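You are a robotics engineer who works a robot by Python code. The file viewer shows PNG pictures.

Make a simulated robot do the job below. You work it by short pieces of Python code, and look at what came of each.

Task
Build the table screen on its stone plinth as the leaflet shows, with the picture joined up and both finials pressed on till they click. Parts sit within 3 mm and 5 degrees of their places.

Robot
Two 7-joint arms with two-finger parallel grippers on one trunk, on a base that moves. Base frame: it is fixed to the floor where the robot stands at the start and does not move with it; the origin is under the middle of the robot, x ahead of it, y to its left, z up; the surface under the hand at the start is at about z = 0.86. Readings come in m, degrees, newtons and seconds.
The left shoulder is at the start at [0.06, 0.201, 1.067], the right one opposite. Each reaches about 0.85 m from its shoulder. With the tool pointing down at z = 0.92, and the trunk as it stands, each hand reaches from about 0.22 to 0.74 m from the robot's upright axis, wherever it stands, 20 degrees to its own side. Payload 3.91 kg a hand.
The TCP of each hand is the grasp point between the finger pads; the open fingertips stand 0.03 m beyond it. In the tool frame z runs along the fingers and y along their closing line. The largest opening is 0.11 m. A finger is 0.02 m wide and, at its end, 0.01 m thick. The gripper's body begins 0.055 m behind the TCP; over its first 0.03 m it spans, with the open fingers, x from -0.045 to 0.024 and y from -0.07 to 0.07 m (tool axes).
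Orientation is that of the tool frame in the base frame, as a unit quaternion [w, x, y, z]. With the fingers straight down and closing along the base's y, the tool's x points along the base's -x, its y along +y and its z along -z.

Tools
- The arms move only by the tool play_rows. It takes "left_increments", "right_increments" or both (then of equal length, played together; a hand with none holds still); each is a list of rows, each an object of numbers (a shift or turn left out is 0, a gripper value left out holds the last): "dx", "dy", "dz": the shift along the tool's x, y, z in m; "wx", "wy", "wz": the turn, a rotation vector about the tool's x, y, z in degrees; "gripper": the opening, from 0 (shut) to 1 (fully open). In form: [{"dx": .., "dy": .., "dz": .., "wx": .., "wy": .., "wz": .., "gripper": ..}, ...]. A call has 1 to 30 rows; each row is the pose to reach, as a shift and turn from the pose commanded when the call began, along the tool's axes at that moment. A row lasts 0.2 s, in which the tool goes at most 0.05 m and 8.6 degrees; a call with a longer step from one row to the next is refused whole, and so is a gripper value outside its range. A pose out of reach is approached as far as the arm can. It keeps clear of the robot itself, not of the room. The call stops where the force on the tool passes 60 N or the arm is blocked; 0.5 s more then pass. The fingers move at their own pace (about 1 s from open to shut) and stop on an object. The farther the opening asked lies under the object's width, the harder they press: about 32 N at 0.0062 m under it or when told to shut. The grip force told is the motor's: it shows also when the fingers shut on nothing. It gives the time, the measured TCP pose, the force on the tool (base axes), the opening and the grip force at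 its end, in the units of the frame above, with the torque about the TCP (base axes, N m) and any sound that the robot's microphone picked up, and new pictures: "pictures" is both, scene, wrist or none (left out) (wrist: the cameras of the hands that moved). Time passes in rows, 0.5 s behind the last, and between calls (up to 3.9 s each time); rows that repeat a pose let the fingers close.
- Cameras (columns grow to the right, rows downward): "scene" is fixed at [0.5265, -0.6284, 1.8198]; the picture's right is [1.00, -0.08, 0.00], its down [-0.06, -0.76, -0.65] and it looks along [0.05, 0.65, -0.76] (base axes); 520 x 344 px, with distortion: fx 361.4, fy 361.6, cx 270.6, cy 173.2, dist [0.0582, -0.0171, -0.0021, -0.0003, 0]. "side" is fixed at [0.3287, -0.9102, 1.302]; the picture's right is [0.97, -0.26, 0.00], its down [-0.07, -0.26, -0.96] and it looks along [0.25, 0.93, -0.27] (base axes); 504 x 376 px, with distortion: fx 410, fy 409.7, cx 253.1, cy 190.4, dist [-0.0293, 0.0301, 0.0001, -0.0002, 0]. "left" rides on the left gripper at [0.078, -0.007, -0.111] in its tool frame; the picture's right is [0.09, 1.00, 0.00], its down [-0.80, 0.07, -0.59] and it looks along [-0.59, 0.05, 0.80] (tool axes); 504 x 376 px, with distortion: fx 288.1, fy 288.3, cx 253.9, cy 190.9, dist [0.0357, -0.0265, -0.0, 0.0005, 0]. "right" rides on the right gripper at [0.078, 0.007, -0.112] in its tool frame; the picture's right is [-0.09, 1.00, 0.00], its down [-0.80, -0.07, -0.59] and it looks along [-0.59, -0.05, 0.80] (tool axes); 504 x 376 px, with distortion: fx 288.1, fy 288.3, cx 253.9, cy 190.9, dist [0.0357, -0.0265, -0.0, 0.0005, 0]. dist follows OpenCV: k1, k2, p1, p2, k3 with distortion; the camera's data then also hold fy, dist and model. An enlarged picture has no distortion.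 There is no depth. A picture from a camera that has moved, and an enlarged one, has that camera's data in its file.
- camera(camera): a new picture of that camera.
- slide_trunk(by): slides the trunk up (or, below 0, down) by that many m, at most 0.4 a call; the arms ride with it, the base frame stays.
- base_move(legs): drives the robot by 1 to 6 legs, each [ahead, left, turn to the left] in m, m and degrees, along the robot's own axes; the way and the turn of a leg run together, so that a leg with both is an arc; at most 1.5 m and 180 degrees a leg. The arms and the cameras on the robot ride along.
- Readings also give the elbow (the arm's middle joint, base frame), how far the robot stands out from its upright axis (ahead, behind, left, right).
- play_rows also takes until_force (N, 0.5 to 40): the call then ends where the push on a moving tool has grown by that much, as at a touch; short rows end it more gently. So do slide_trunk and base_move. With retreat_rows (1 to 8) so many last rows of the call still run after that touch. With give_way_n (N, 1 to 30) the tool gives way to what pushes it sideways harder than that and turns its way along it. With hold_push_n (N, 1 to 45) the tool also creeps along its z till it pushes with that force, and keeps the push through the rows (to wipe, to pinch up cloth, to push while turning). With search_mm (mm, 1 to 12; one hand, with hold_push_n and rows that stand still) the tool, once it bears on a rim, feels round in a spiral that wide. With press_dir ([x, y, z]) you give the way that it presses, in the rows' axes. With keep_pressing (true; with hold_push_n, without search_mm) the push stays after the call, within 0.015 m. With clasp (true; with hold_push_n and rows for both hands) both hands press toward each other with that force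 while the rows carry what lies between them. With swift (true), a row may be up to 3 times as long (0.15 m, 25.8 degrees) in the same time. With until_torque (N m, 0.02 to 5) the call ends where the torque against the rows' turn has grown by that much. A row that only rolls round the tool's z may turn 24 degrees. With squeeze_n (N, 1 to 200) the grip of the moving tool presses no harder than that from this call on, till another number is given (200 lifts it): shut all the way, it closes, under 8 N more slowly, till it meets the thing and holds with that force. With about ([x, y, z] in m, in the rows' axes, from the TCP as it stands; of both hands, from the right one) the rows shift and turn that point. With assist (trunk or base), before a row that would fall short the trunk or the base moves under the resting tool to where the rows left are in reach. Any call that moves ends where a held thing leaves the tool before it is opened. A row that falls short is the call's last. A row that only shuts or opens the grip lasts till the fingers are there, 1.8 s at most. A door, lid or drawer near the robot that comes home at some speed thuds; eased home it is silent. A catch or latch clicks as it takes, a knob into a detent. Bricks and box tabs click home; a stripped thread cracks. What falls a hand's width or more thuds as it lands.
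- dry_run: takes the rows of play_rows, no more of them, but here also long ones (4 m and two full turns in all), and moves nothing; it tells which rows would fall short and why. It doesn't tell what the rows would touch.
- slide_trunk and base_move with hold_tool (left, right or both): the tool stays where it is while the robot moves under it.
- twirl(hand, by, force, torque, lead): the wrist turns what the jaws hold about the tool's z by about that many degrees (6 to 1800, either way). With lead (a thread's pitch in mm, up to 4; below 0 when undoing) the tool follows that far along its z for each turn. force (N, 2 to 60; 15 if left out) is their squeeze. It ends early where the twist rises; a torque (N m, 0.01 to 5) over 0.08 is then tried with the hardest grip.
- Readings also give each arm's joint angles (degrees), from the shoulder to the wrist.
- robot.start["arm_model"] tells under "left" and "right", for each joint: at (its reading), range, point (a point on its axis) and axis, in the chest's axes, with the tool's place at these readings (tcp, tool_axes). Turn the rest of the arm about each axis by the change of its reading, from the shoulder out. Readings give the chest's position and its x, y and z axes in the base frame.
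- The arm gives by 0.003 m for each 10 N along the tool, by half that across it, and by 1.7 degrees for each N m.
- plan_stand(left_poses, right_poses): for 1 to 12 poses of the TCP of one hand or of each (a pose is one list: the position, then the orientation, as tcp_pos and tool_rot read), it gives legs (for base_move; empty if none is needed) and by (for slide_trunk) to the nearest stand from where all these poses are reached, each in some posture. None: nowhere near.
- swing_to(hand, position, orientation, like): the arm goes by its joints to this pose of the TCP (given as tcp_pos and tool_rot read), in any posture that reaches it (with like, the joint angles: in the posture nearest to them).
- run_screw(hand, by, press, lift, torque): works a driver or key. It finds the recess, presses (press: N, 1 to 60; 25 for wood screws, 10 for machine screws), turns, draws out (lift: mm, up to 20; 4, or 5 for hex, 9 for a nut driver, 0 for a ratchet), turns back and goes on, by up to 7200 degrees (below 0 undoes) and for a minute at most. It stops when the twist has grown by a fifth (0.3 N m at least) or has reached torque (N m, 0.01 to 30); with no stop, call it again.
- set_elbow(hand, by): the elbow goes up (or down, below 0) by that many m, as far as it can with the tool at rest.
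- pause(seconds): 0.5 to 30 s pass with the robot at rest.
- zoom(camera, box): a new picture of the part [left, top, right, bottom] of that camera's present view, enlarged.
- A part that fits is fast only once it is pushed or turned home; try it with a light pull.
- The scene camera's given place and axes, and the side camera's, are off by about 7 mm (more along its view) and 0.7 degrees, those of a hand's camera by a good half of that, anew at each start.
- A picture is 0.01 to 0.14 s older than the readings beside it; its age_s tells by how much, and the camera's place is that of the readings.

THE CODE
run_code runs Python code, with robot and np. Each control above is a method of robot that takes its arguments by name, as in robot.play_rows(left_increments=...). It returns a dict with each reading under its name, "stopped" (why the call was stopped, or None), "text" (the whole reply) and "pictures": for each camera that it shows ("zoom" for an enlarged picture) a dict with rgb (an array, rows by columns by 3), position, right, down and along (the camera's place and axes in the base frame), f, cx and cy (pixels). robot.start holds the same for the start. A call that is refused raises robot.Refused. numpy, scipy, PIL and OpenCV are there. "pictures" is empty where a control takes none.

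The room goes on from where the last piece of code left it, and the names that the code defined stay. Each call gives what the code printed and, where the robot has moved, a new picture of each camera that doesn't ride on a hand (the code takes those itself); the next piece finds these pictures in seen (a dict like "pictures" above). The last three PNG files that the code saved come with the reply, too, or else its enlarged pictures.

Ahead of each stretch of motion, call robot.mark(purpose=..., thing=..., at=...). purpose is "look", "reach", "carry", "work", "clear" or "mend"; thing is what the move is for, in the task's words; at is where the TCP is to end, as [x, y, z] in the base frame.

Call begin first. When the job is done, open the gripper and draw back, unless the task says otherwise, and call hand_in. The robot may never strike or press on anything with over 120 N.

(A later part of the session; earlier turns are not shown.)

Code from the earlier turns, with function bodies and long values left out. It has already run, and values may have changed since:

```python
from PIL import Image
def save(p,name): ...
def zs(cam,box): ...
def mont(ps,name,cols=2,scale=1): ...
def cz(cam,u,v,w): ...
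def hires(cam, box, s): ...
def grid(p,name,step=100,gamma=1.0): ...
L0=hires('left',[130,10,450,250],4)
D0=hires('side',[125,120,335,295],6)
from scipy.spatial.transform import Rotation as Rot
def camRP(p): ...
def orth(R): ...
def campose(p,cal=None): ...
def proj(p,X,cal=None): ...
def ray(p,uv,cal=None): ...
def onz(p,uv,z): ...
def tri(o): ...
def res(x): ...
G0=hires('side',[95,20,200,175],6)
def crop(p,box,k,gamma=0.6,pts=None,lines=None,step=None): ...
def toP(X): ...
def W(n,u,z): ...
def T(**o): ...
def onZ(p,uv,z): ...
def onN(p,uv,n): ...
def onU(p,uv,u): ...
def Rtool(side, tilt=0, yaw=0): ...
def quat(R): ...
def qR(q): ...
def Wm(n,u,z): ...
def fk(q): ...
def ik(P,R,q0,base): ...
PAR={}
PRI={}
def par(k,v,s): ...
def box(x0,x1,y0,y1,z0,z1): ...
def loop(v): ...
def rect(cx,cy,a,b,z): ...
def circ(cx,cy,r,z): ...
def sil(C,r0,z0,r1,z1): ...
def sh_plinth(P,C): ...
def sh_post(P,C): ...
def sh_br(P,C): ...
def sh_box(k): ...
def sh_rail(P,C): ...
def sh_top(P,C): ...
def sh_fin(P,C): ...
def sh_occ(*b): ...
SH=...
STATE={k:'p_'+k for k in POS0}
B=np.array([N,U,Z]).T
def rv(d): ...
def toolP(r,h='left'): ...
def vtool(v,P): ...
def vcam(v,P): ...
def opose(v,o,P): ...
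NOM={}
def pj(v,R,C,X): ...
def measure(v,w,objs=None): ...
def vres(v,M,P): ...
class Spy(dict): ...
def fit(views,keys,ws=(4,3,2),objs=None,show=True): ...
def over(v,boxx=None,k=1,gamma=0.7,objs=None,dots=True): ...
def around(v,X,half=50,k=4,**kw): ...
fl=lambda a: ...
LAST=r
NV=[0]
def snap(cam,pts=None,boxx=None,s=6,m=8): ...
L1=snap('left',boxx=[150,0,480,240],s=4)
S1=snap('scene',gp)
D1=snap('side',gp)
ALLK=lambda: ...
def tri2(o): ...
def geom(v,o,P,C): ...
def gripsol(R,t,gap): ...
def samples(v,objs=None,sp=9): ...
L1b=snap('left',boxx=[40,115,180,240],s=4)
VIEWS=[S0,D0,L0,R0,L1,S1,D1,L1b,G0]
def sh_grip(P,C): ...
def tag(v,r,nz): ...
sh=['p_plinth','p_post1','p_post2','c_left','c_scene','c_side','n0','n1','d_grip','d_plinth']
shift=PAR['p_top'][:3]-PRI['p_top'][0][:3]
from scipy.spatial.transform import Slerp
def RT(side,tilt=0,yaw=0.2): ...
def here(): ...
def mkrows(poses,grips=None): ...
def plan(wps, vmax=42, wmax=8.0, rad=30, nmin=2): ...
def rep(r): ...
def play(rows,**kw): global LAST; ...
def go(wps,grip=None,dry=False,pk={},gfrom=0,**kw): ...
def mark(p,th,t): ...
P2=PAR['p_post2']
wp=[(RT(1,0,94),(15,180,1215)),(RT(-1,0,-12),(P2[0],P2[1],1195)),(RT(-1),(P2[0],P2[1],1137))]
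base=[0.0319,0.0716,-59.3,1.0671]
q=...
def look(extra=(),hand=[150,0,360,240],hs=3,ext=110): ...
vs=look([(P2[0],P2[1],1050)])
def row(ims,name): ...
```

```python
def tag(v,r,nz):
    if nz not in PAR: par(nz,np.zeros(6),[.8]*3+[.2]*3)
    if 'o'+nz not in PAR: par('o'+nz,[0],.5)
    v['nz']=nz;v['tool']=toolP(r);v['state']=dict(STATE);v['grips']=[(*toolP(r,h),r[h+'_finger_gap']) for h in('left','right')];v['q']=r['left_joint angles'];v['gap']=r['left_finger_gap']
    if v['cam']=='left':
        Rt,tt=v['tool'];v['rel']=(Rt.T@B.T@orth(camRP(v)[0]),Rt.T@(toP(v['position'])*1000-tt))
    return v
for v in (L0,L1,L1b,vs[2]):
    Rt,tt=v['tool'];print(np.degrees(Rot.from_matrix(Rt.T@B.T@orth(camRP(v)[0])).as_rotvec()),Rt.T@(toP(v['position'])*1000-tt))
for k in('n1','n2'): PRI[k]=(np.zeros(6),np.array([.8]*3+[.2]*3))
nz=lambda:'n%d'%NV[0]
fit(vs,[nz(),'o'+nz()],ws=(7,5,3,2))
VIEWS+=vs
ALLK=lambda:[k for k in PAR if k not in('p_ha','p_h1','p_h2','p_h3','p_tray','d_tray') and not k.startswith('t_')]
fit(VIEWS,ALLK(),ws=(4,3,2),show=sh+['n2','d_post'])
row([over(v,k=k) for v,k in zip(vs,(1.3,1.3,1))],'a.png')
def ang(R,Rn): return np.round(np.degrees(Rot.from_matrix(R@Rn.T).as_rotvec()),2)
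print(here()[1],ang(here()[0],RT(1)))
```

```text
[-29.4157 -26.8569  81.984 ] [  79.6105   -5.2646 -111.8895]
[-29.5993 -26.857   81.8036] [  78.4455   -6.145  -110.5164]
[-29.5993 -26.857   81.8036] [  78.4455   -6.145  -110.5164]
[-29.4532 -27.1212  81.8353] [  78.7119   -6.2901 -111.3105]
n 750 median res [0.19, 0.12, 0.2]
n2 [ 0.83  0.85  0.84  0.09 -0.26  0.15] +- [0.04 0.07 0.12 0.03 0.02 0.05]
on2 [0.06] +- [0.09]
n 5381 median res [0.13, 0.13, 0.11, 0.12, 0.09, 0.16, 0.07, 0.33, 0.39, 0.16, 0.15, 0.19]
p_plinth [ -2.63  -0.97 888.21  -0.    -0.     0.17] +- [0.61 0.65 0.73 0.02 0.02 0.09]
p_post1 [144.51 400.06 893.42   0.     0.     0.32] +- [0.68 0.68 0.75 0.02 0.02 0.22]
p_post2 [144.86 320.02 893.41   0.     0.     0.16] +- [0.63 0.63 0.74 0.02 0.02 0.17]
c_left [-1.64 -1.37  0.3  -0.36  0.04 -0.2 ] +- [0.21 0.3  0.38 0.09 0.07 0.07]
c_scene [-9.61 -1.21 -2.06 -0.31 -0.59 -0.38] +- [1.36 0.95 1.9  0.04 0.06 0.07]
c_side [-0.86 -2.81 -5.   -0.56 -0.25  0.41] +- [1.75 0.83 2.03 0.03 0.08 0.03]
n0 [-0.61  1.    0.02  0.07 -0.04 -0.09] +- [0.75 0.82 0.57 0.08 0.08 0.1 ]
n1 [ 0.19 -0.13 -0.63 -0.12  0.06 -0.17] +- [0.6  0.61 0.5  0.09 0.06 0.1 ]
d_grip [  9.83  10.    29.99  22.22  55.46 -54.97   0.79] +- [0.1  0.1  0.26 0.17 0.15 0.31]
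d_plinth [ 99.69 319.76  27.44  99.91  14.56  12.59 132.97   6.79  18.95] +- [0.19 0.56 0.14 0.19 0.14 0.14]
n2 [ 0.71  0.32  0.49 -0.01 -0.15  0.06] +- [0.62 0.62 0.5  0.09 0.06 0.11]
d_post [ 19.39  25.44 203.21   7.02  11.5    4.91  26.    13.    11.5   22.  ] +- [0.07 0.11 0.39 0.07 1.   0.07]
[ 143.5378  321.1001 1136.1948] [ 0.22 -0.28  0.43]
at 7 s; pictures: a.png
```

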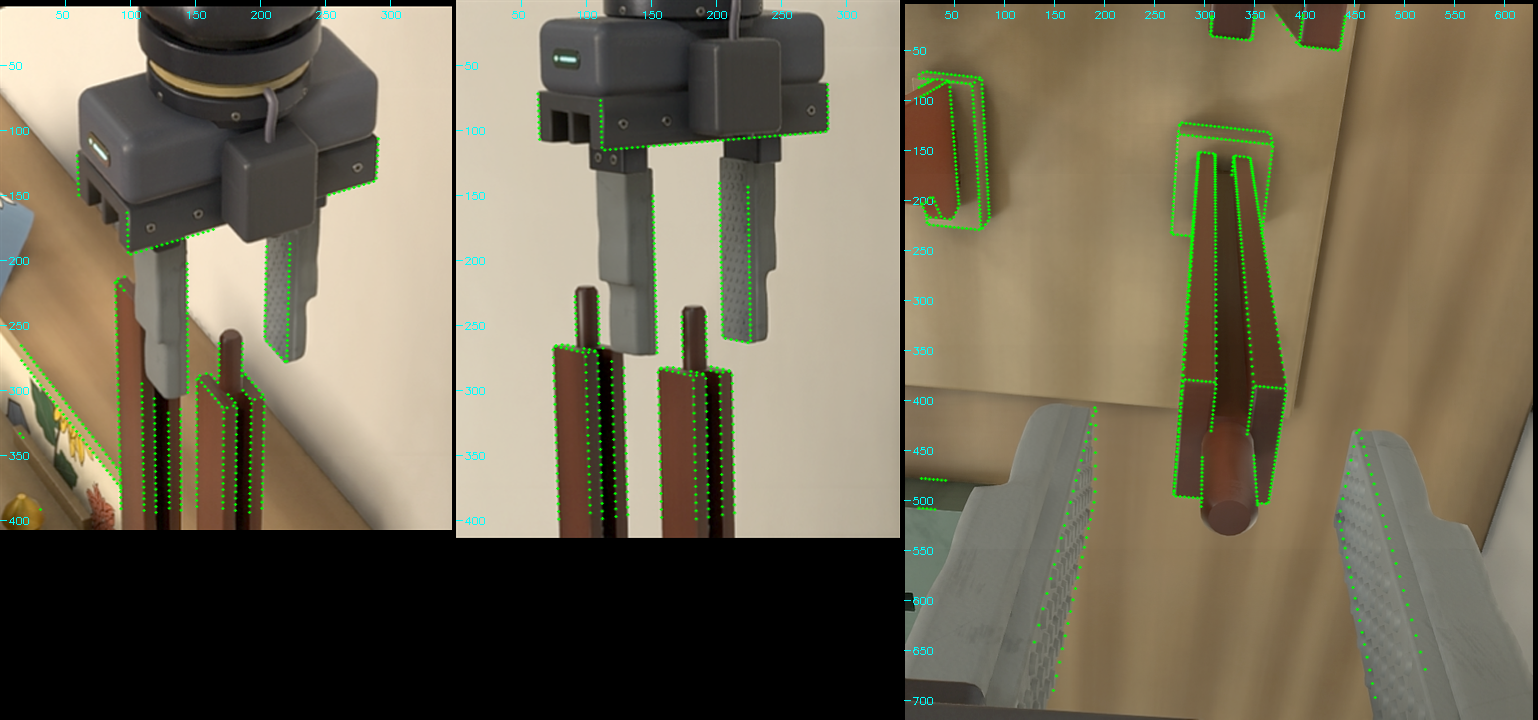

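```python
MR=rv([-29.49,-26.95,81.87]);MT=np.array([78.9,-5.9,-111.2])
def vcam(v,P):
    d=P['c_'+v['cam']]
    if v['cam']=='left':
        Rt,tt=vtool(v,P);R,C=Rt@MR,Rt@MT+tt
    else:
        if 'Rp' not in v: v['Rp']=B.T@orth(camRP(v)[0]);v['Cp']=toP(v['position'])*1000
        R,C=v['Rp'],v['Cp']
    return R@rv(d[3:]),C+R@d[:3]
for v in (L0,L1,vs[2]): fit([v],[v['nz']],ws=(7,5,3),objs=[o for o in SH if o!='grip'],show=False)
fit([L1,L1b,L0,vs[2]],['c_left','n0','n1','n2'],ws=(7,5),show=False)
fit(VIEWS,ALLK(),ws=(4,3,3,2),show=sh+['n2','d_post'])
for v in (L0,L1,vs[2]):
    Rt,tt=vtool(v,PAR);print(np.degrees(Rot.from_matrix(Rt.T@B.T@orth(camRP(v)[0])).as_rotvec()),Rt.T@(toP(v['position'])*1000-tt))
print(here()[1],ang(here()[0],RT(1)))
```

```text
n 5419 median res [0.12, 0.14, 0.11, 0.11, 0.06, 0.09, 0.08, 0.08, 0.35, 0.15, 0.12, 0.17]
p_plinth [ -2.37  -0.75 887.7   -0.01  -0.01   0.15] +- [0.61 0.65 0.73 0.02 0.02 0.09]
p_post1 [144.87 400.29 893.09   0.     0.     0.27] +- [0.68 0.68 0.75 0.02 0.02 0.22]
p_post2 [145.3  320.34 892.98  -0.     0.     0.08] +- [0.63 0.63 0.74 0.02 0.02 0.17]
c_left [-1.66 -1.56  0.45 -0.34  0.08 -0.12] +- [0.18 0.27 0.36 0.08 0.06 0.06]
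c_scene [-9.87 -1.18 -2.51 -0.31 -0.57 -0.37] +- [1.35 0.95 1.9  0.04 0.06 0.07]
c_side [-1.23 -2.25 -5.57 -0.55 -0.22  0.41] +- [1.74 0.83 2.03 0.03 0.08 0.03]
n0 [-0.61  1.34  0.6   0.17  0.1  -0.08] +- [0.75 0.82 0.54 0.08 0.08 0.09]
n1 [ 0.3   0.09 -0.86 -0.2   0.02 -0.06] +- [0.6  0.61 0.5  0.08 0.05 0.09]
d_grip [  9.77  10.    29.98  22.22  55.56 -54.99   0.83] +- [0.06 0.1  0.26 0.17 0.15 0.3 ]
d_plinth [ 99.81 320.17  27.46 100.07  14.58  12.62 133.14   6.79  18.97] +- [0.19 0.56 0.14 0.19 0.14 0.14]
n2 [ 0.56 -0.05  0.43 -0.08  0.09  0.08] +- [0.62 0.62 0.49 0.08 0.06 0.1 ]
d_post [ 19.41  25.48 203.41   7.    11.5    4.92  26.    13.    11.5   22.  ] +- [0.07 0.11 0.39 0.07 1.   0.07]
[-29.4502 -27.0396  81.8388] [  78.8366   -6.151  -111.0816]
[-29.5045 -26.6532  81.7927] [  78.0189   -6.6338 -111.6355]
[-29.4552 -27.0159  81.9553] [  78.6172   -6.9289 -110.9826]
[ 143.3955  320.7317 1136.1294] [ 0.14 -0.03  0.45]
at 7 s; pictures: none, as the robot has not moved
```

```python
P2=PAR['p_post2']
def grasp(R,t,via=(),**kw):
    ps=plan(list(via)+[(R,t)],vmax=25);rows=mkrows(ps+[ps[-1]]*2,[None]*len(ps)+[None,0]);return play(rows,**kw)
def setpose(R,t):
    # believe the hand is at this pose
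    Rr,tr=toolP(LAST);par(nz(),np.zeros(6),[.8]*3+[.2]*3);PAR[nz()]=np.r_[np.array(t)-tr,np.degrees(Rot.from_matrix(R@Rr.T).as_rotvec())]
def hold(o,sg=(1,.4,1,.3,.7,.3)):
    Rt,tt=here();d=PAR[STATE[o]];R=rv(d[3:])@NOM.get(STATE[o],np.eye(3));k='g_%s_%d'%(o,NV[0])
    NOM[k]=Rt.T@R;par(k,np.r_[Rt.T@(d[:3]-tt),0,0,0],sg);STATE[o]=k;print(k,PAR[k])
tg=np.array([P2[0],P2[1],1080])
grasp(RT(1),tg);setpose(RT(1),tg);hold('post2')
```

```text
t 8.9 tcp [ 146.3  319.8 1081.4] F [ 0.7 -1.   1.4] Tq [-0.04  0.03  0.06] gap 0.0192 gf 32.2 q [39.8, 9.9, -64.9, 81.0, 14.2, 75.3, -112.2] stopped None ["left joints allow a turn about the tool's z of: [60.0, -320.0]"]
g_post2_3 [  0.      -0.     187.0176   0.       0.       0.    ]
at 9 s; pictures: scene, side
```

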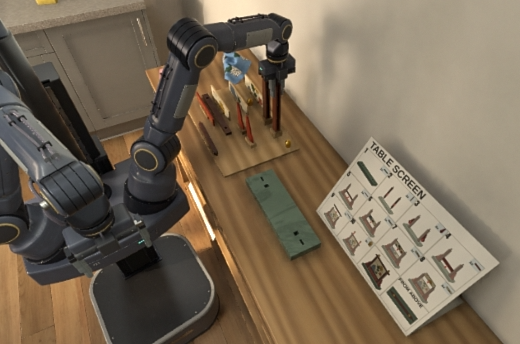

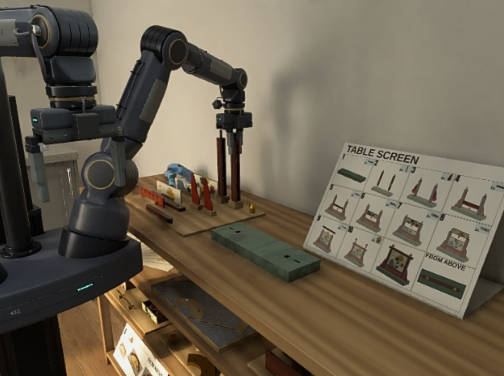

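```python
def PL(n,u,z=0):
    d=PAR[STATE['plinth']];return d[:3]+rv(d[3:])@np.array([n,u,z],float)
vs=look([(P2[0],P2[1],880)])
fit(vs,[nz(),'o'+nz(),STATE['post2']],ws=(6,4,3,2));print(here()[1],ang(here()[0],RT(1)))
t=here()[1];H=PL(0,-100.05)
mark('carry','first post',H+[0,0,187])
ps=plan([(here()[0],t+[0,0,60]),(RT(1),(H[0],H[1],1135)),(RT(1),(H[0],H[1],1104))],rad=28,vmax=35)
ps=[(here()[0],t+[0,0,4])]+ps
play(mkrows(ps));setpose(*ps[-1])
vs=look([H,H+[-30,-50,0],H+[40,0,0]],hs=4)
row([over(v,k=k) for v,k in zip(vs,(1.2,1,1))],'a.png')
```

```text
n 1316 median res [0.2, 0.14, 0.14]
n3 [-0.21  0.83  0.29  0.03 -0.08  0.05] +- [0.05 0.05 0.13 0.03 0.03 0.04]
on3 [-0.03] +- [0.07]
g_post2_3 [  0.98  -0.54 188.55   0.17   0.35  -0.28] +- [0.14 0.07 0.16 0.03 0.06 0.17]
[ 146.0949  320.5957 1081.6924] [-0.39 -0.08 -0.15]
t 13.2 tcp [  -3.7 -101.5 1101.6] F [-0.4 -0.3 -0.2] Tq [ 0.    0.   -0.01] gap 0.0192 gf 32.1 q [4.3, 15.0, -21.2, 79.5, -13.2, 78.3, -30.5] stopped None ["left joints allow a turn about the tool's z of: [140.0, -260.0]"]
at 13 s; pictures: scene, side, a.png
```

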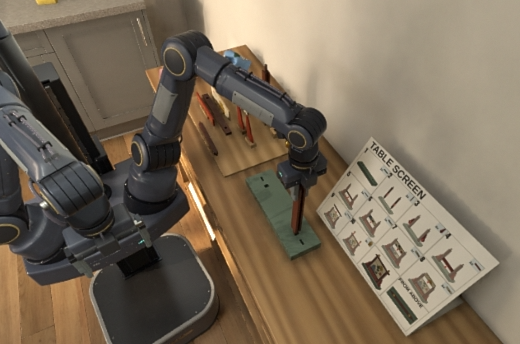

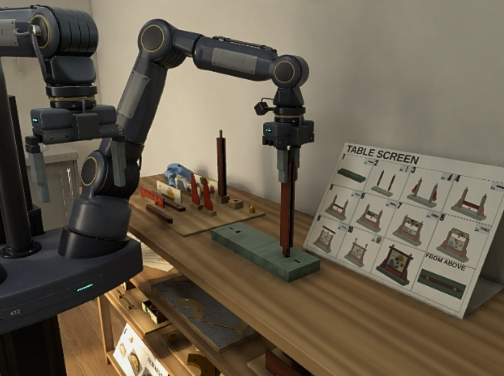

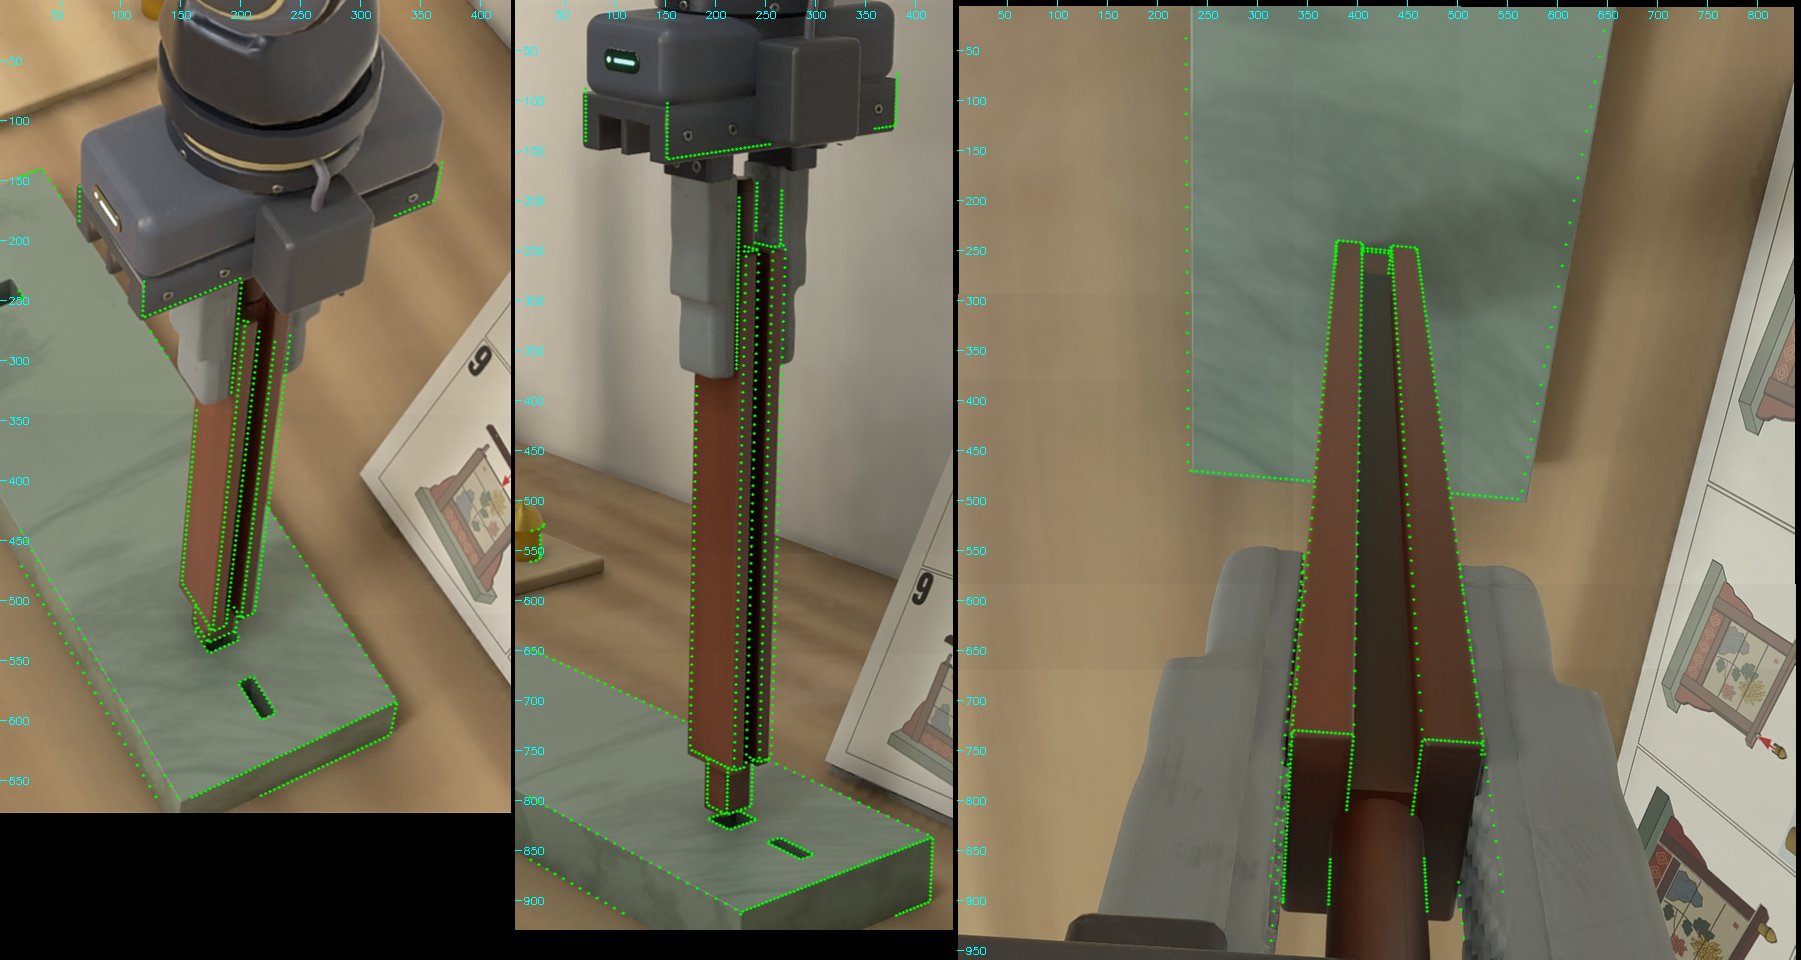

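```python
def regrip(o,sg=(1,.5,1,.5,.7,.3)):
    k0=STATE[o];k='g_%s_%db'%(o,NV[0]);NOM[k]=NOM[k0];par(k,PAR[k0],sg);STATE[o]=k
    for v in vs: v['state'][o]=k
def objpose(o):
    k=STATE[o];d=PAR[k];R=rv(d[3:])@NOM.get(k,np.eye(3))
    if k[0]=='g': Rt,tt=here();return Rt@R,Rt@d[:3]+tt
    return R,d[:3].copy()
regrip('post2')
fit(vs,[nz(),'o'+nz(),STATE['post2']],ws=(6,4,3,2))
VIEWS+=vs
fit(VIEWS,[k for k in ALLK() if k not in('n3','g_post2_3')],ws=(3,2),show=sh+['n2',nz(),'d_post',STATE['post2']])
R,t=objpose('post2');print(here()[1],ang(here()[0],RT(1)),'post',ang(R,np.eye(3)),t,'tenon',t+R@[0,0,-22],'hole',PL(0,-100.05))
H=PL(0,-100.05)
mont([around(v,H+[0,0,12],45,6,dots=d,gamma=.55) for d in (False,True) for v in vs[:2]],'a.png')
```

```text
n 1154 median res [0.16, 0.17, 0.18]
n4 [ 0.52  0.83  0.49 -0.14  0.13 -0.13] +- [0.12 0.12 0.14 0.04 0.03 0.07]
on4 [0.02] +- [0.06]
g_post2_4b [  0.9   -0.55 188.41   0.15   0.31  -0.13] +- [0.12 0.06 0.14 0.02 0.05 0.15]
n 6569 median res [0.13, 0.14, 0.11, 0.12, 0.09, 0.1, 0.07, 0.16, 0.33, 0.17, 0.14, 0.17, 0.13, 0.13, 0.16]
p_plinth [ -2.49  -1.07 887.41  -0.    -0.     0.16] +- [0.48 0.5  0.61 0.02 0.02 0.08]
p_post1 [144.8  400.15 892.87   0.01   0.     0.42] +- [0.64 0.65 0.64 0.02 0.02 0.21]
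p_post2 [145.25 320.18 892.74  -0.    -0.     0.22] +- [0.58 0.59 0.63 0.02 0.02 0.16]
c_left [-1.68 -1.61  0.5  -0.36  0.09 -0.14] +- [0.15 0.25 0.34 0.07 0.05 0.05]
c_scene [-9.92 -0.64 -3.2  -0.31 -0.57 -0.38] +- [1.08 0.81 1.6  0.04 0.05 0.06]
c_side [-1.19 -2.05 -6.46 -0.55 -0.22  0.41] +- [1.41 0.72 1.66 0.03 0.07 0.03]
n0 [-0.88  1.15  0.59  0.19  0.11 -0.09] +- [0.7  0.8  0.49 0.07 0.07 0.08]
n1 [ 0.06 -0.24 -0.94 -0.17  0.   -0.07] +- [0.48 0.49 0.43 0.07 0.05 0.08]
d_grip [  9.75  10.    30.01  22.28  55.6  -55.06   0.83] +- [0.06 0.1  0.25 0.13 0.13 0.29]
d_plinth [ 99.95 320.33  27.47 100.11  14.59  12.63 133.19   6.75  18.97] +- [0.16 0.48 0.12 0.16 0.14 0.13]
n2 [ 0.54 -0.1   0.27 -0.08  0.11  0.09] +- [0.57 0.58 0.43 0.08 0.05 0.09]
n4 [ 0.35  0.47  0.3  -0.13  0.12 -0.12] +- [0.52 0.53 0.44 0.08 0.05 0.1 ]
d_post [ 19.53  25.29 203.44   6.94  11.5    4.94  26.01  13.3   11.44  21.  ] +- [0.05 0.09 0.33 0.05 1.   0.06]
g_post2_4b [  0.88  -0.52 188.5    0.15   0.32  -0.33] +- [0.26 0.16 0.4  0.05 0.08 0.18]
[  -3.3521 -101.0606 1101.9005] [ 0.03  0.08 -0.07] post [0.35 0.23 0.34] [  -4.1489 -100.0734  913.3994] tenon [ -4.2381 -99.9376 891.4   ] hole [  -2.2226 -101.1234  887.4207]
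at 13 s; pictures: a.png
```

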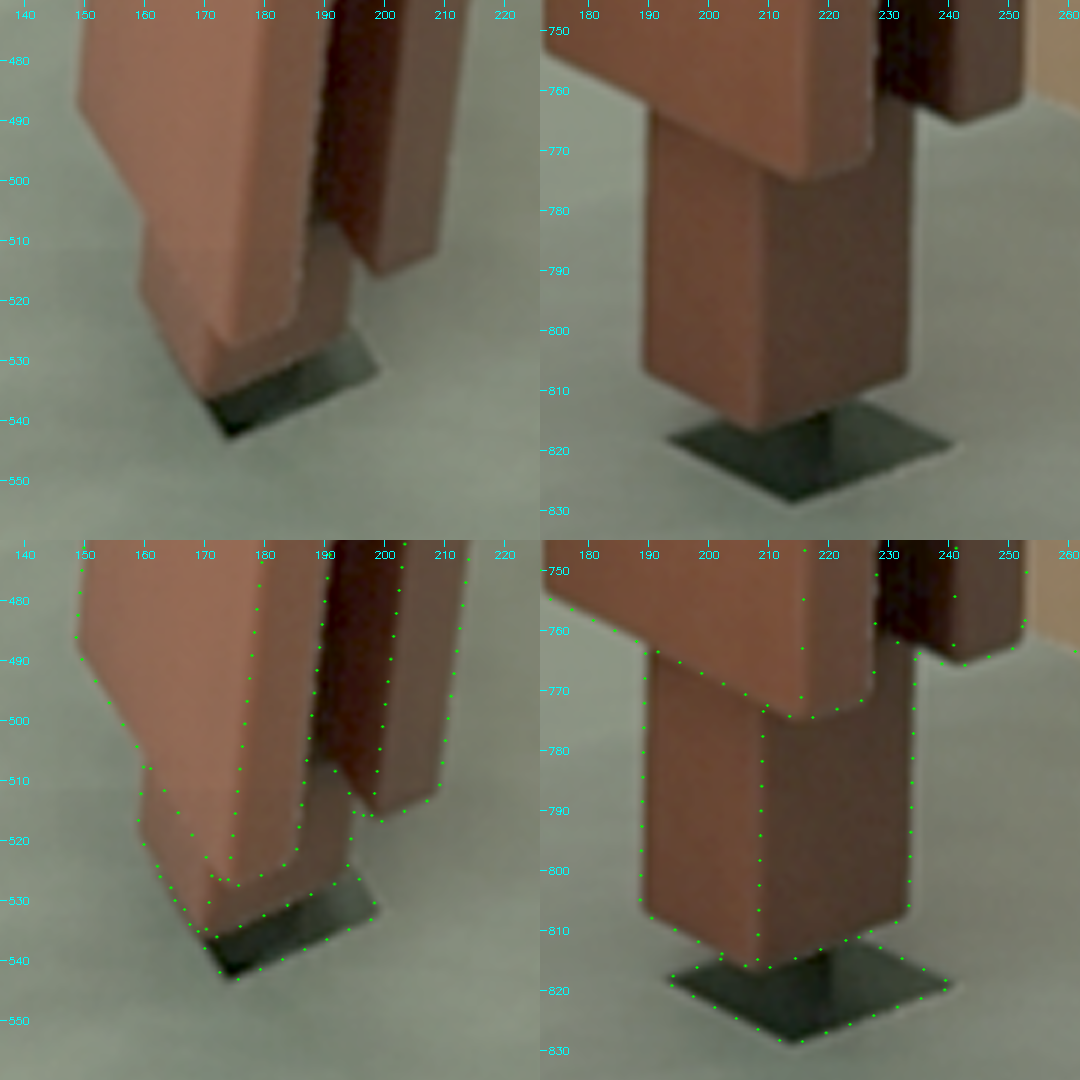

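```python
def nudge(d,n=2,dR=(0,0,0),**kw):
    R,t=here();d=np.array(d,float)
    ps=[(rv(np.array(dR)*(i+1)/n)@R,t+d*(i+1)/n) for i in range(n)]
    r=play(mkrows(ps),**kw)
    if r['stopped'] is None: setpose(*ps[-1])
    return r
def check(o,extra,tip=(0,0,0),ws=(6,4,3,2),**kw):
    global vs
    vs=look(extra,**kw);regrip(o)
    fit(vs,[nz(),'o'+nz(),STATE[o]],ws=ws)
    R,t=objpose(o);print('tool',np.round(here()[1],2),o,ang(R,np.eye(3)),np.round(t,2),'tip',np.round(t+np.array(tip,float)@R.T,2))
nudge([2.0,-1.2,-2.5])
check('post2',[H,H+[-30,-50,0],H+[40,0,0]],(0,0,-21));print(H)
```

```text
t 14.0 tcp [  -2.   -99.4 1099.1] F [ 0.5 -0.1 -1.9] Tq [0.   0.01 0.01] gap 0.0192 gf 32.4 q [4.5, 15.3, -21.3, 79.5, -13.1, 77.9, -30.8] stopped None ["left joints allow a turn about the tool's z of: [140.0, -260.0]"]
n 1039 median res [0.15, 0.13, 0.13]
n5 [ 0.17 -2.09  0.03 -0.2   0.11 -0.07] +- [0.12 0.13 0.17 0.05 0.03 0.07]
on5 [0.] +- [0.07]
g_post2_5b [  0.93  -0.5  188.17   0.14   0.37  -0.22] +- [0.14 0.08 0.22 0.03 0.05 0.17]
tool [  -1.8  -101.52 1099.13] post2 [0.33 0.22 0.2 ] [  -2.57 -100.72  910.95] tip [  -2.66 -100.6   889.96]
[  -2.2226 -101.1234  887.4207]
at 14 s; pictures: scene, side, 173_zoom.png, 174_zoom.png, 175_zoom.png
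```

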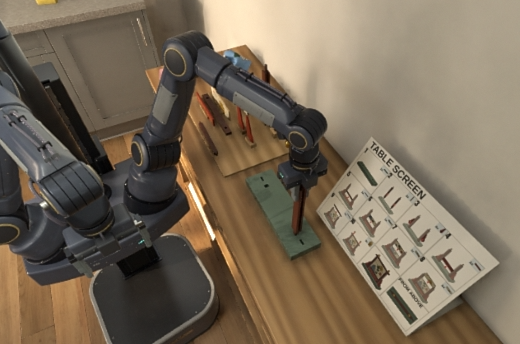

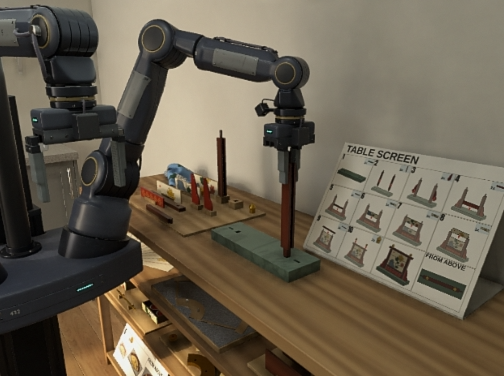

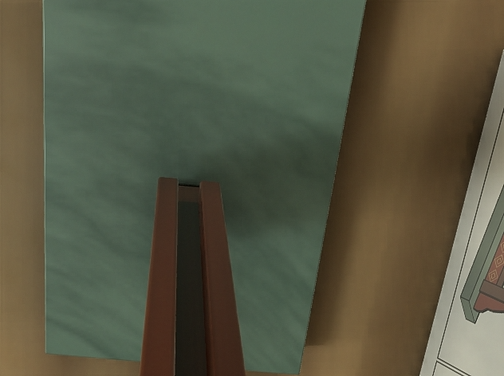

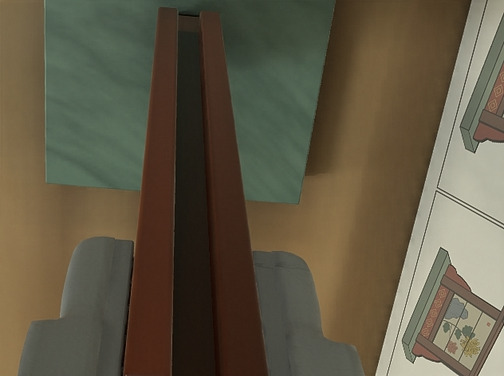

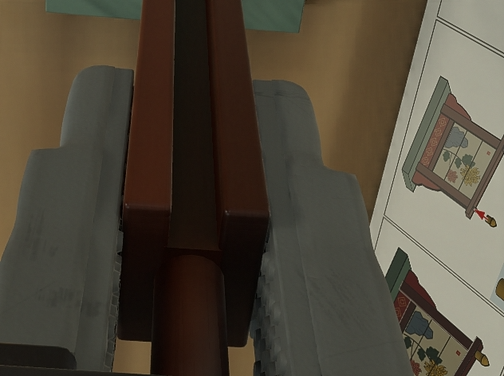

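```python
def path(ds,grips=None,**kw):
    R,t=here();ps=[(R,t+np.array(d,float)) for d in ds];r=play(mkrows(ps,grips),**kw)
    if r['stopped'] is None: setpose(*ps[-1])
    else: setpose(R,np.r_[ps[-1][1][:2],toolP(r)[1][2]])
    return r
c=(0.45,-0.5)
path([(*c,-.5),(*c,-1.5),(*c,-3),(*c,-5),(*c,-9),(*c,-13),(*c,-17),(*c,-20),(*c,-22),(*c,-23.5),(*c,-24.5),(*c,-25.5),(*c,-26.5)],until_force=6)
check('post2',[H,H+[-30,-50,0],H+[40,0,0]],(0,0,-21))
row([over(v,k=k,dots=False) for v,k in zip(vs,(1,.8,1))],'a.png')
```

```text
t 17.0 tcp [  -1.2 -102.  1075.4] F [0.4 0.4 0.8] Tq [ 0.1  -0.02 -0.01] gap 0.0192 gf 32.2 q [5.5, 16.5, -21.4, 82.0, -12.7, 74.2, -30.9] stopped stopped in row 13 (left hand): the force on the tool changed by as much as was asked; the commanded pose now lies on the row's line, as far along as the tool got ["left joints allow a turn about the tool's z of: [150.0, -260.0]", "stopped in row 13 (left hand): the force on the tool changed by as much as was asked; the commanded pose now lies on the row's line, as far along as the tool got"]
n 982 median res [0.13, 0.14, 0.13]
n6 [-0.34 -0.73  0.69 -0.23  0.14 -0.07] +- [0.12 0.12 0.18 0.06 0.04 0.07]
on6 [-0.01] +- [0.07]
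g_post2_6b [  1.08  -0.35 188.12   0.09   0.42  -0.25] +- [0.19 0.08 0.24 0.03 0.06 0.17]
tool [  -1.54 -102.76 1076.09] post2 [0.51 0.17 0.22] [  -2.15 -101.39  887.98] tip [  -2.22 -101.2   866.98]
at 17 s; pictures: scene, side, a.png
```

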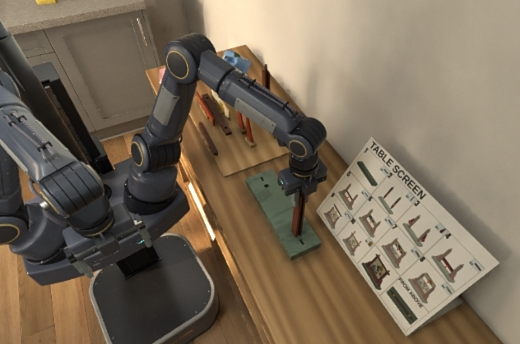

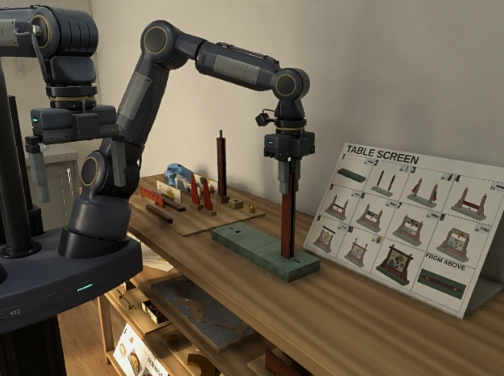

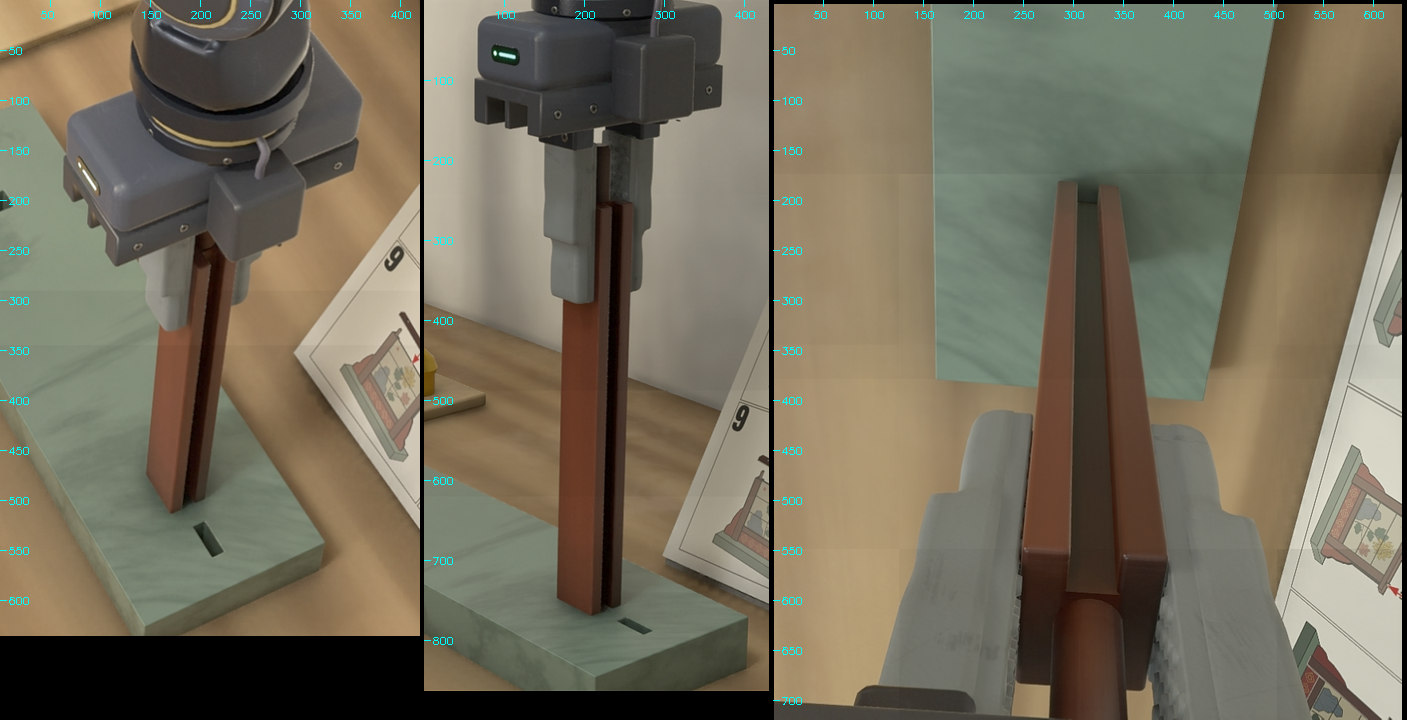

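```python
def put(o,t=None,Rn=None,sg=(1,1,1,.7,.7,1.5)):
    R,t0=objpose(o);k='q_%s_%d'%(o,NV[0]);NOM[k]=np.eye(3) if Rn is None else Rn
    par(k,np.r_[t0 if t is None else t,0,0,.16],sg);STATE[o]=k
def release(gap,wps,**pk):
    ps=plan(wps,**pk);play(mkrows([here()]+ps,[gap/110]+[None]*len(ps)));setpose(*ps[-1])
def goto(wps,**kw):
    r=go(wps,**kw)
    if r is not None and r['stopped'] is None: setpose(*wps[-1])
put('post2');t=here()[1]
mark('clear','first post',(t[0],t[1],1165))
release(45,[(here()[0],(t[0],t[1],1165))])
P1=PAR['p_post1'];mark('reach','second post',(P1[0],P1[1],1080))
goto([(RT(1),(t[0]+15,t[1]+50,1190)),(RT(1),(P1[0],P1[1],1190)),(RT(1),(P1[0],P1[1],1135))])
vs=look([(P1[0],P1[1],1050)]);fit(vs,[nz(),'o'+nz()],ws=(8,5,3,2));VIEWS+=vs
print(here()[1],ang(here()[0],RT(1)),P1)
row([over(v,k=k) for v,k in zip(vs,(1.3,1.3,1))],'a.png')
```

```text
t 19.6 tcp [  -1.7 -102.9 1163. ] F [-0.2  0.4  0.2] Tq [-0.    0.02 -0.01] gap 0.0455 gf 0.1 q [2.6, 14.4, -20.2, 69.5, -13.8, 89.6, -30.6] stopped None ["left joints allow a turn about the tool's z of: [140.0, -210.0]"]
t 23.5 tcp [ 147.6  401.1 1133.7] F [-0.3 -0.3 -0.7] Tq [ 0.02  0.01 -0.04] gap 0.0455 gf 0.0 q [55.0, 17.5, -74.2, 67.5, 28.3, 89.9, -129.5] stopped None ["left joints allow a turn about the tool's z of: [50.0, -320.0]"]
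n 651 median res [0.23, 0.15, 0.17]
n8 [-0.14 -1.05  1.13  0.03  0.04 -0.13] +- [0.05 0.11 0.11 0.03 0.02 0.05]
on8 [-0.01] +- [0.06]
[ 147.5098  400.0401 1134.8315] [ 0.06  0.2  -0.07] [144.7953 400.1493 892.871    0.0055   0.0009   0.417 ]
at 24 s; pictures: scene, side, a.png
```

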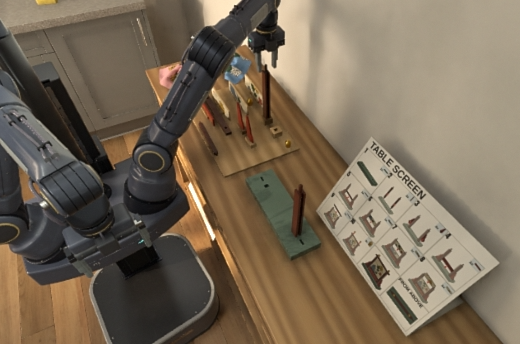

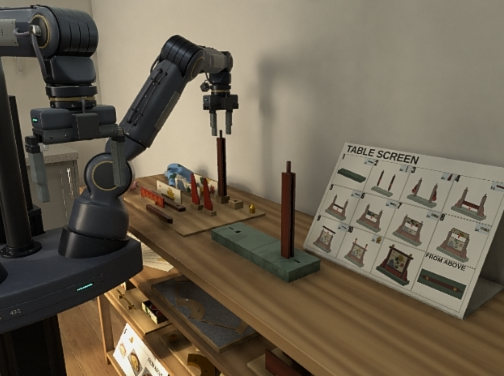

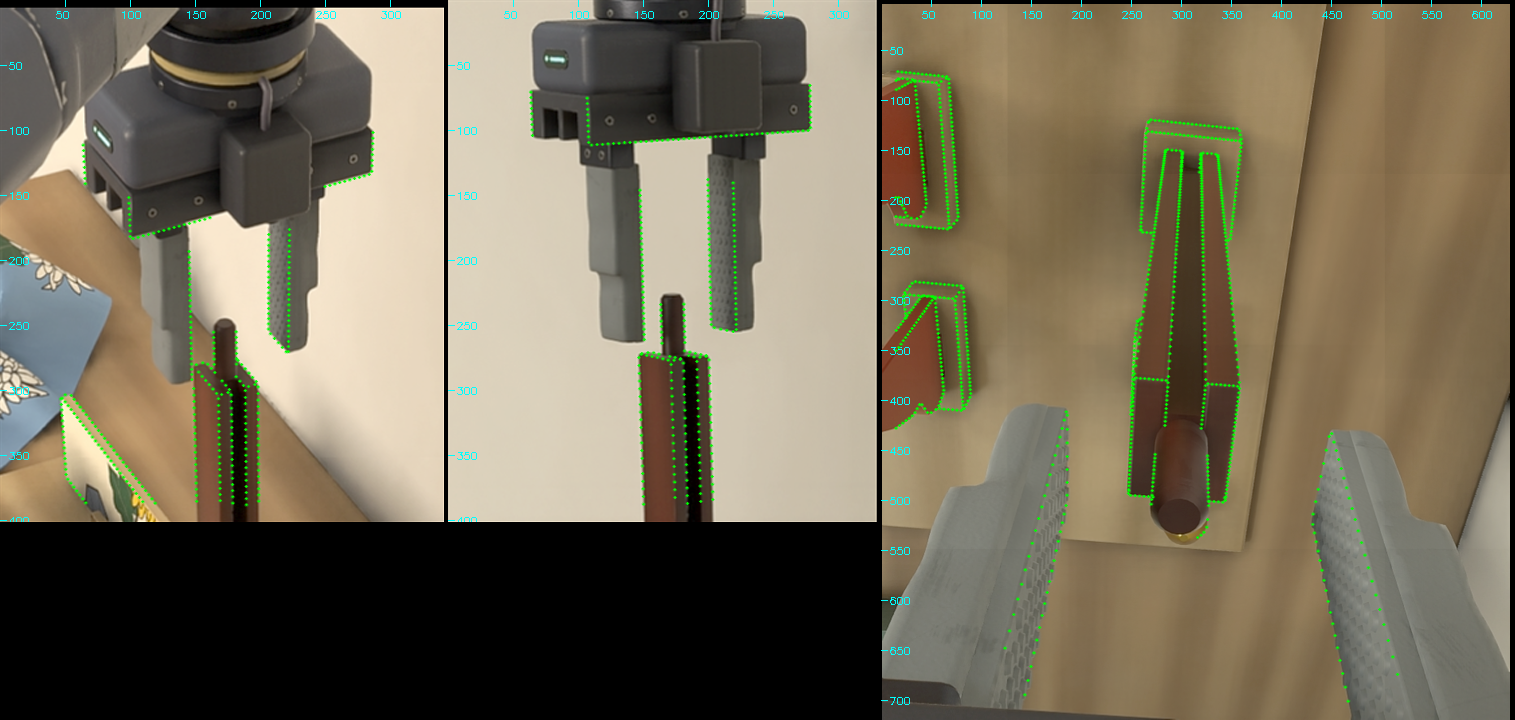

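```python
RC=[rv([0.03,0.1,-0.22])@RT(1)]
def mkrows(poses,grips=None):
    R0,t0=here();rows=[];Rc=RC[0]
    for i,(R,t) in enumerate(poses):
        d=Rc.T@(np.array(t)-t0)/1000;w=np.degrees(Rot.from_matrix(Rc.T@R@R0.T@Rc).as_rotvec())
        row=dict(zip(('dx','dy','dz','wx','wy','wz'),fl(np.round(np.r_[d,w],6))))
        if grips is not None and grips[i] is not None: row['gripper']=float(np.clip(grips[i],0,1))
        rows.append(row)
    return rows
def play(rows,**kw):
    global LAST
    e=np.degrees(Rot.from_matrix(here()[0]@RC[0].T).as_rotvec())
    LAST=robot.play_rows(left_increments=rows,**kw);NV[0]+=1;rep(LAST)
    RC[0]=rv(e*0.15)@RC[0]@rv([rows[-1].get(k,0) for k in('wx','wy','wz')]);return LAST
def rep(r):
    R,t=toolP(r);ex=[l for l in r['text'].split('\n') if not l.startswith(('left_','right_','t:','trunk','robot x','stands','chest','left joints','stopped'))]
    print('t',r['t'],'tcp',np.round(t,1),'F',np.round(B.T@r['left_force'],1),'Tq',np.round(B.T@r['left_ft_torque'],2),'gap',r['left_finger_gap'],'gf',r['left_grip_force'],'q',r['left_joint angles'],'|',r['stopped'],ex)
def relax(): setpose(RC[0],here()[1])   # do not chase the small tracking error of the hand's angle
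def setpose(R,t):
    Rr,tr=toolP(LAST);k=nz()
    if k in PAR and any(v['nz']==k for v in VIEWS): NV[0]+=1;k=nz()
    par(k,np.zeros(6),[1]*3+[.2]*3);PAR[k]=np.r_[np.array(t)-tr,np.degrees(Rot.from_matrix(R@Rr.T).as_rotvec())]
tg=np.array([P1[0],P1[1],1081]);relax()
grasp(RT(1),tg);setpose(RT(1),tg);hold('post1')
check('post1',[(P1[0],P1[1],880)])
t=here()[1];H=PL(0,100.05);relax()
mark('carry','second post',H+[0,0,188])
def target(o,Ro,to):
    k=STATE[o];d=PAR[k];Rg=rv(d[3:])@NOM[k];R=Ro@Rg.T;return R,np.array(to)-R@d[:3]
RP=rv([0,0,.16])
Rg,tg=target('post1',RP,H+[0,0,27])
ps=plan([(here()[0],t+[0,0,60]),(Rg,(110,270,1150)),(Rg,(tg[0],tg[1],1135)),(Rg,tg)],rad=28,vmax=35)
ps=[(here()[0],t+[0,0,4])]+ps
play(mkrows(ps));setpose(*ps[-1])
check('post1',[H,H+[-30,-50,0],H+[40,0,0]],(0,0,-21));print(H)
row([over(v,k=k) for v,k in zip(vs,(1,.8,1))],'a.png')
```

```text
t 26.5 tcp [ 144.2  400.  1082.1] F [0.4 0.  0.3] Tq [ 0.06 -0.05 -0.03] gap 0.0196 gf 31.8 q [53.8, 19.2, -73.4, 76.0, 29.7, 81.0, -131.7] | None []
g_post1_10 [  0.      0.    188.129   0.      0.      0.   ]
n 1131 median res [0.26, 0.22, 0.16]
n10 [-0.02  0.7   0.84 -0.22 -0.06 -0.19] +- [0.16 0.24 0.17 0.07 0.05 0.06]
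on10 [-0.05] +- [0.07]
g_post1_10b [ -0.7    0.66 189.92  -0.21   0.01  -0.07] +- [0.15 0.08 0.19 0.03 0.07 0.18]
tool [ 144.16  400.75 1082.94] post1 [-0.11 -0.2   0.35] [144.79 399.65 893.02] tip [144.79 399.65 893.02]
t 30.3 tcp [  -2.5   98.4 1102.6] F [ 0.2  0.3 -0.8] Tq [-0.01 -0.02 -0.01] gap 0.0193 gf 31.9 q [15.2, -13.8, -22.2, 104.9, -21.7, 76.1, -42.3] | None []
n 1272 median res [0.2, 0.21, 0.21]
n11 [-0.24  0.29  0.16 -0.25 -0.07 -0.09] +- [0.12 0.17 0.13 0.05 0.03 0.04]
on11 [0.1] +- [0.06]
g_post1_11b [ -0.93   0.22 190.09  -0.08  -0.01   0.08] +- [0.12 0.06 0.17 0.03 0.05 0.16]
tool [  -2.79   98.65 1102.76] post1 [-0.16 -0.09  0.3 ] [ -2.54  97.19 912.67] tip [ -2.51  97.13 891.67]
[ -2.7662  98.9758 887.4085]
at 30 s; pictures: scene, side, a.png
```

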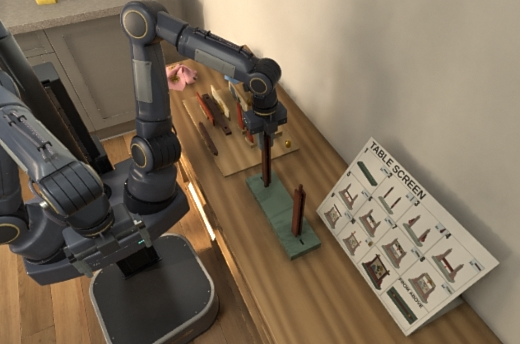

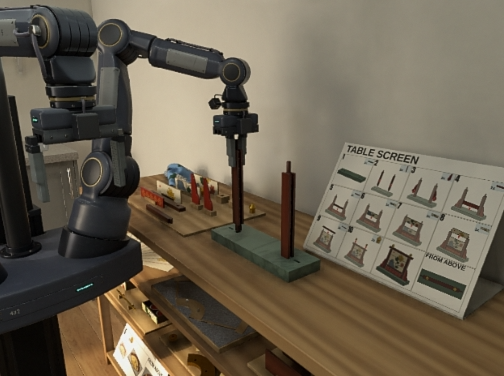

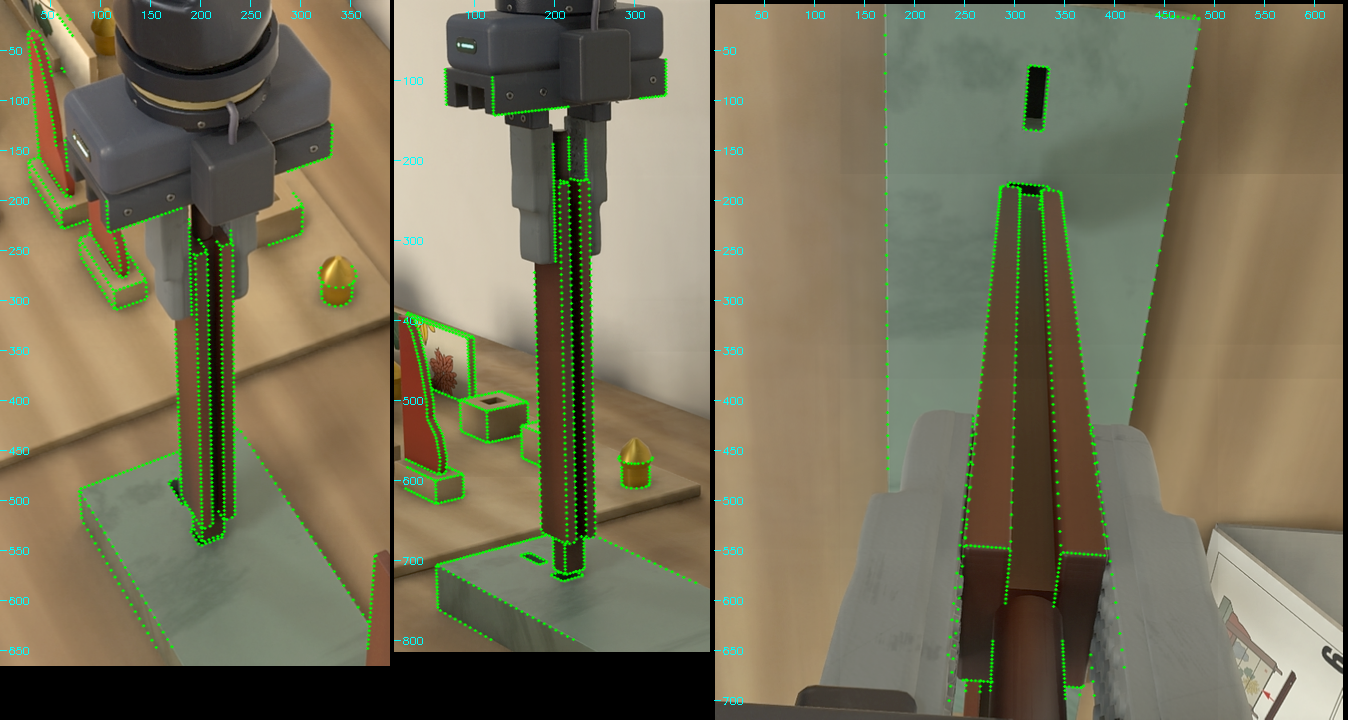

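```python
VIEWS+=vs
nudge([-0.25,2.0,-2.5])
check('post1',[H,H+[-30,-50,0],H+[40,0,0]],(0,0,-21))
R,t=objpose('post1');e=H-(t+R@[0,0,-21]);print(e)
if np.abs(e[:2]).max()<0.9:
    c=e[:2];D=t[2]-H[2]
    path([(*c,-.4),(*c,-1.2),(*c,-2.5),(*c,-5),(*c,-9),(*c,-13),(*c,-17),(*c,-D+3),(*c,-D+1),(*c,-D),(*c,-D-1),(*c,-D-2),(*c,-D-3)],until_force=6)
    check('post1',[H,H+[-30,-50,0],H+[40,0,0]],(0,0,-21))
row([over(v,k=k,dots=False) for v,k in zip(vs,(1,.8,1))],'a.png')
```

```text
t 31.3 tcp [  -3.6  100.8 1101. ] F [-0.5  0.6 -0.9] Tq [ 0.03 -0.02 -0.01] gap 0.0193 gf 32.2 q [15.3, -14.2, -22.4, 105.5, -21.8, 75.8, -42.4] | None []
n 1282 median res [0.19, 0.22, 0.19]
n12 [ 0.17 -0.25 -0.67 -0.11 -0.04 -0.08] +- [0.15 0.22 0.14 0.06 0.04 0.04]
on12 [0.07] +- [0.06]
g_post1_12b [ -1.36   0.26 190.18  -0.09  -0.11   0.1 ] +- [0.15 0.07 0.18 0.03 0.06 0.17]
tool [  -3.4   100.59 1100.33] post1 [-0.11 -0.06  0.29] [ -3.21  99.19 910.15] tip [ -3.19  99.15 889.15]
[ 0.4208 -0.1748 -1.7425]
t 34.5 tcp [  -3.2  100.1 1078.8] F [ 1.5 -0.1  0.1] Tq [-0.01  0.    0.  ] gap 0.0193 gf 31.8 q [15.8, -12.8, -24.1, 108.2, -21.6, 71.2, -43.1] | stopped in row 13 (left hand): the force on the tool changed by as much as was asked; the commanded pose now lies on the row's line, as far along as the tool got []
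n 1221 median res [0.15, 0.18, 0.17]
n13 [ 0.63  0.73 -0.78 -0.21  0.12 -0.09] +- [0.12 0.16 0.14 0.05 0.03 0.04]
on13 [0.09] +- [0.06]
g_post1_13b [ -1.03   0.16 190.13  -0.06  -0.01   0.14] +- [0.16 0.07 0.19 0.03 0.07 0.16]
tool [  -2.58  100.88 1078.02] post1 [-0.15 -0.04  0.25] [ -2.49  99.37 887.89] tip [ -2.48  99.31 866.89]
at 34 s; pictures: scene, side, a.png
```

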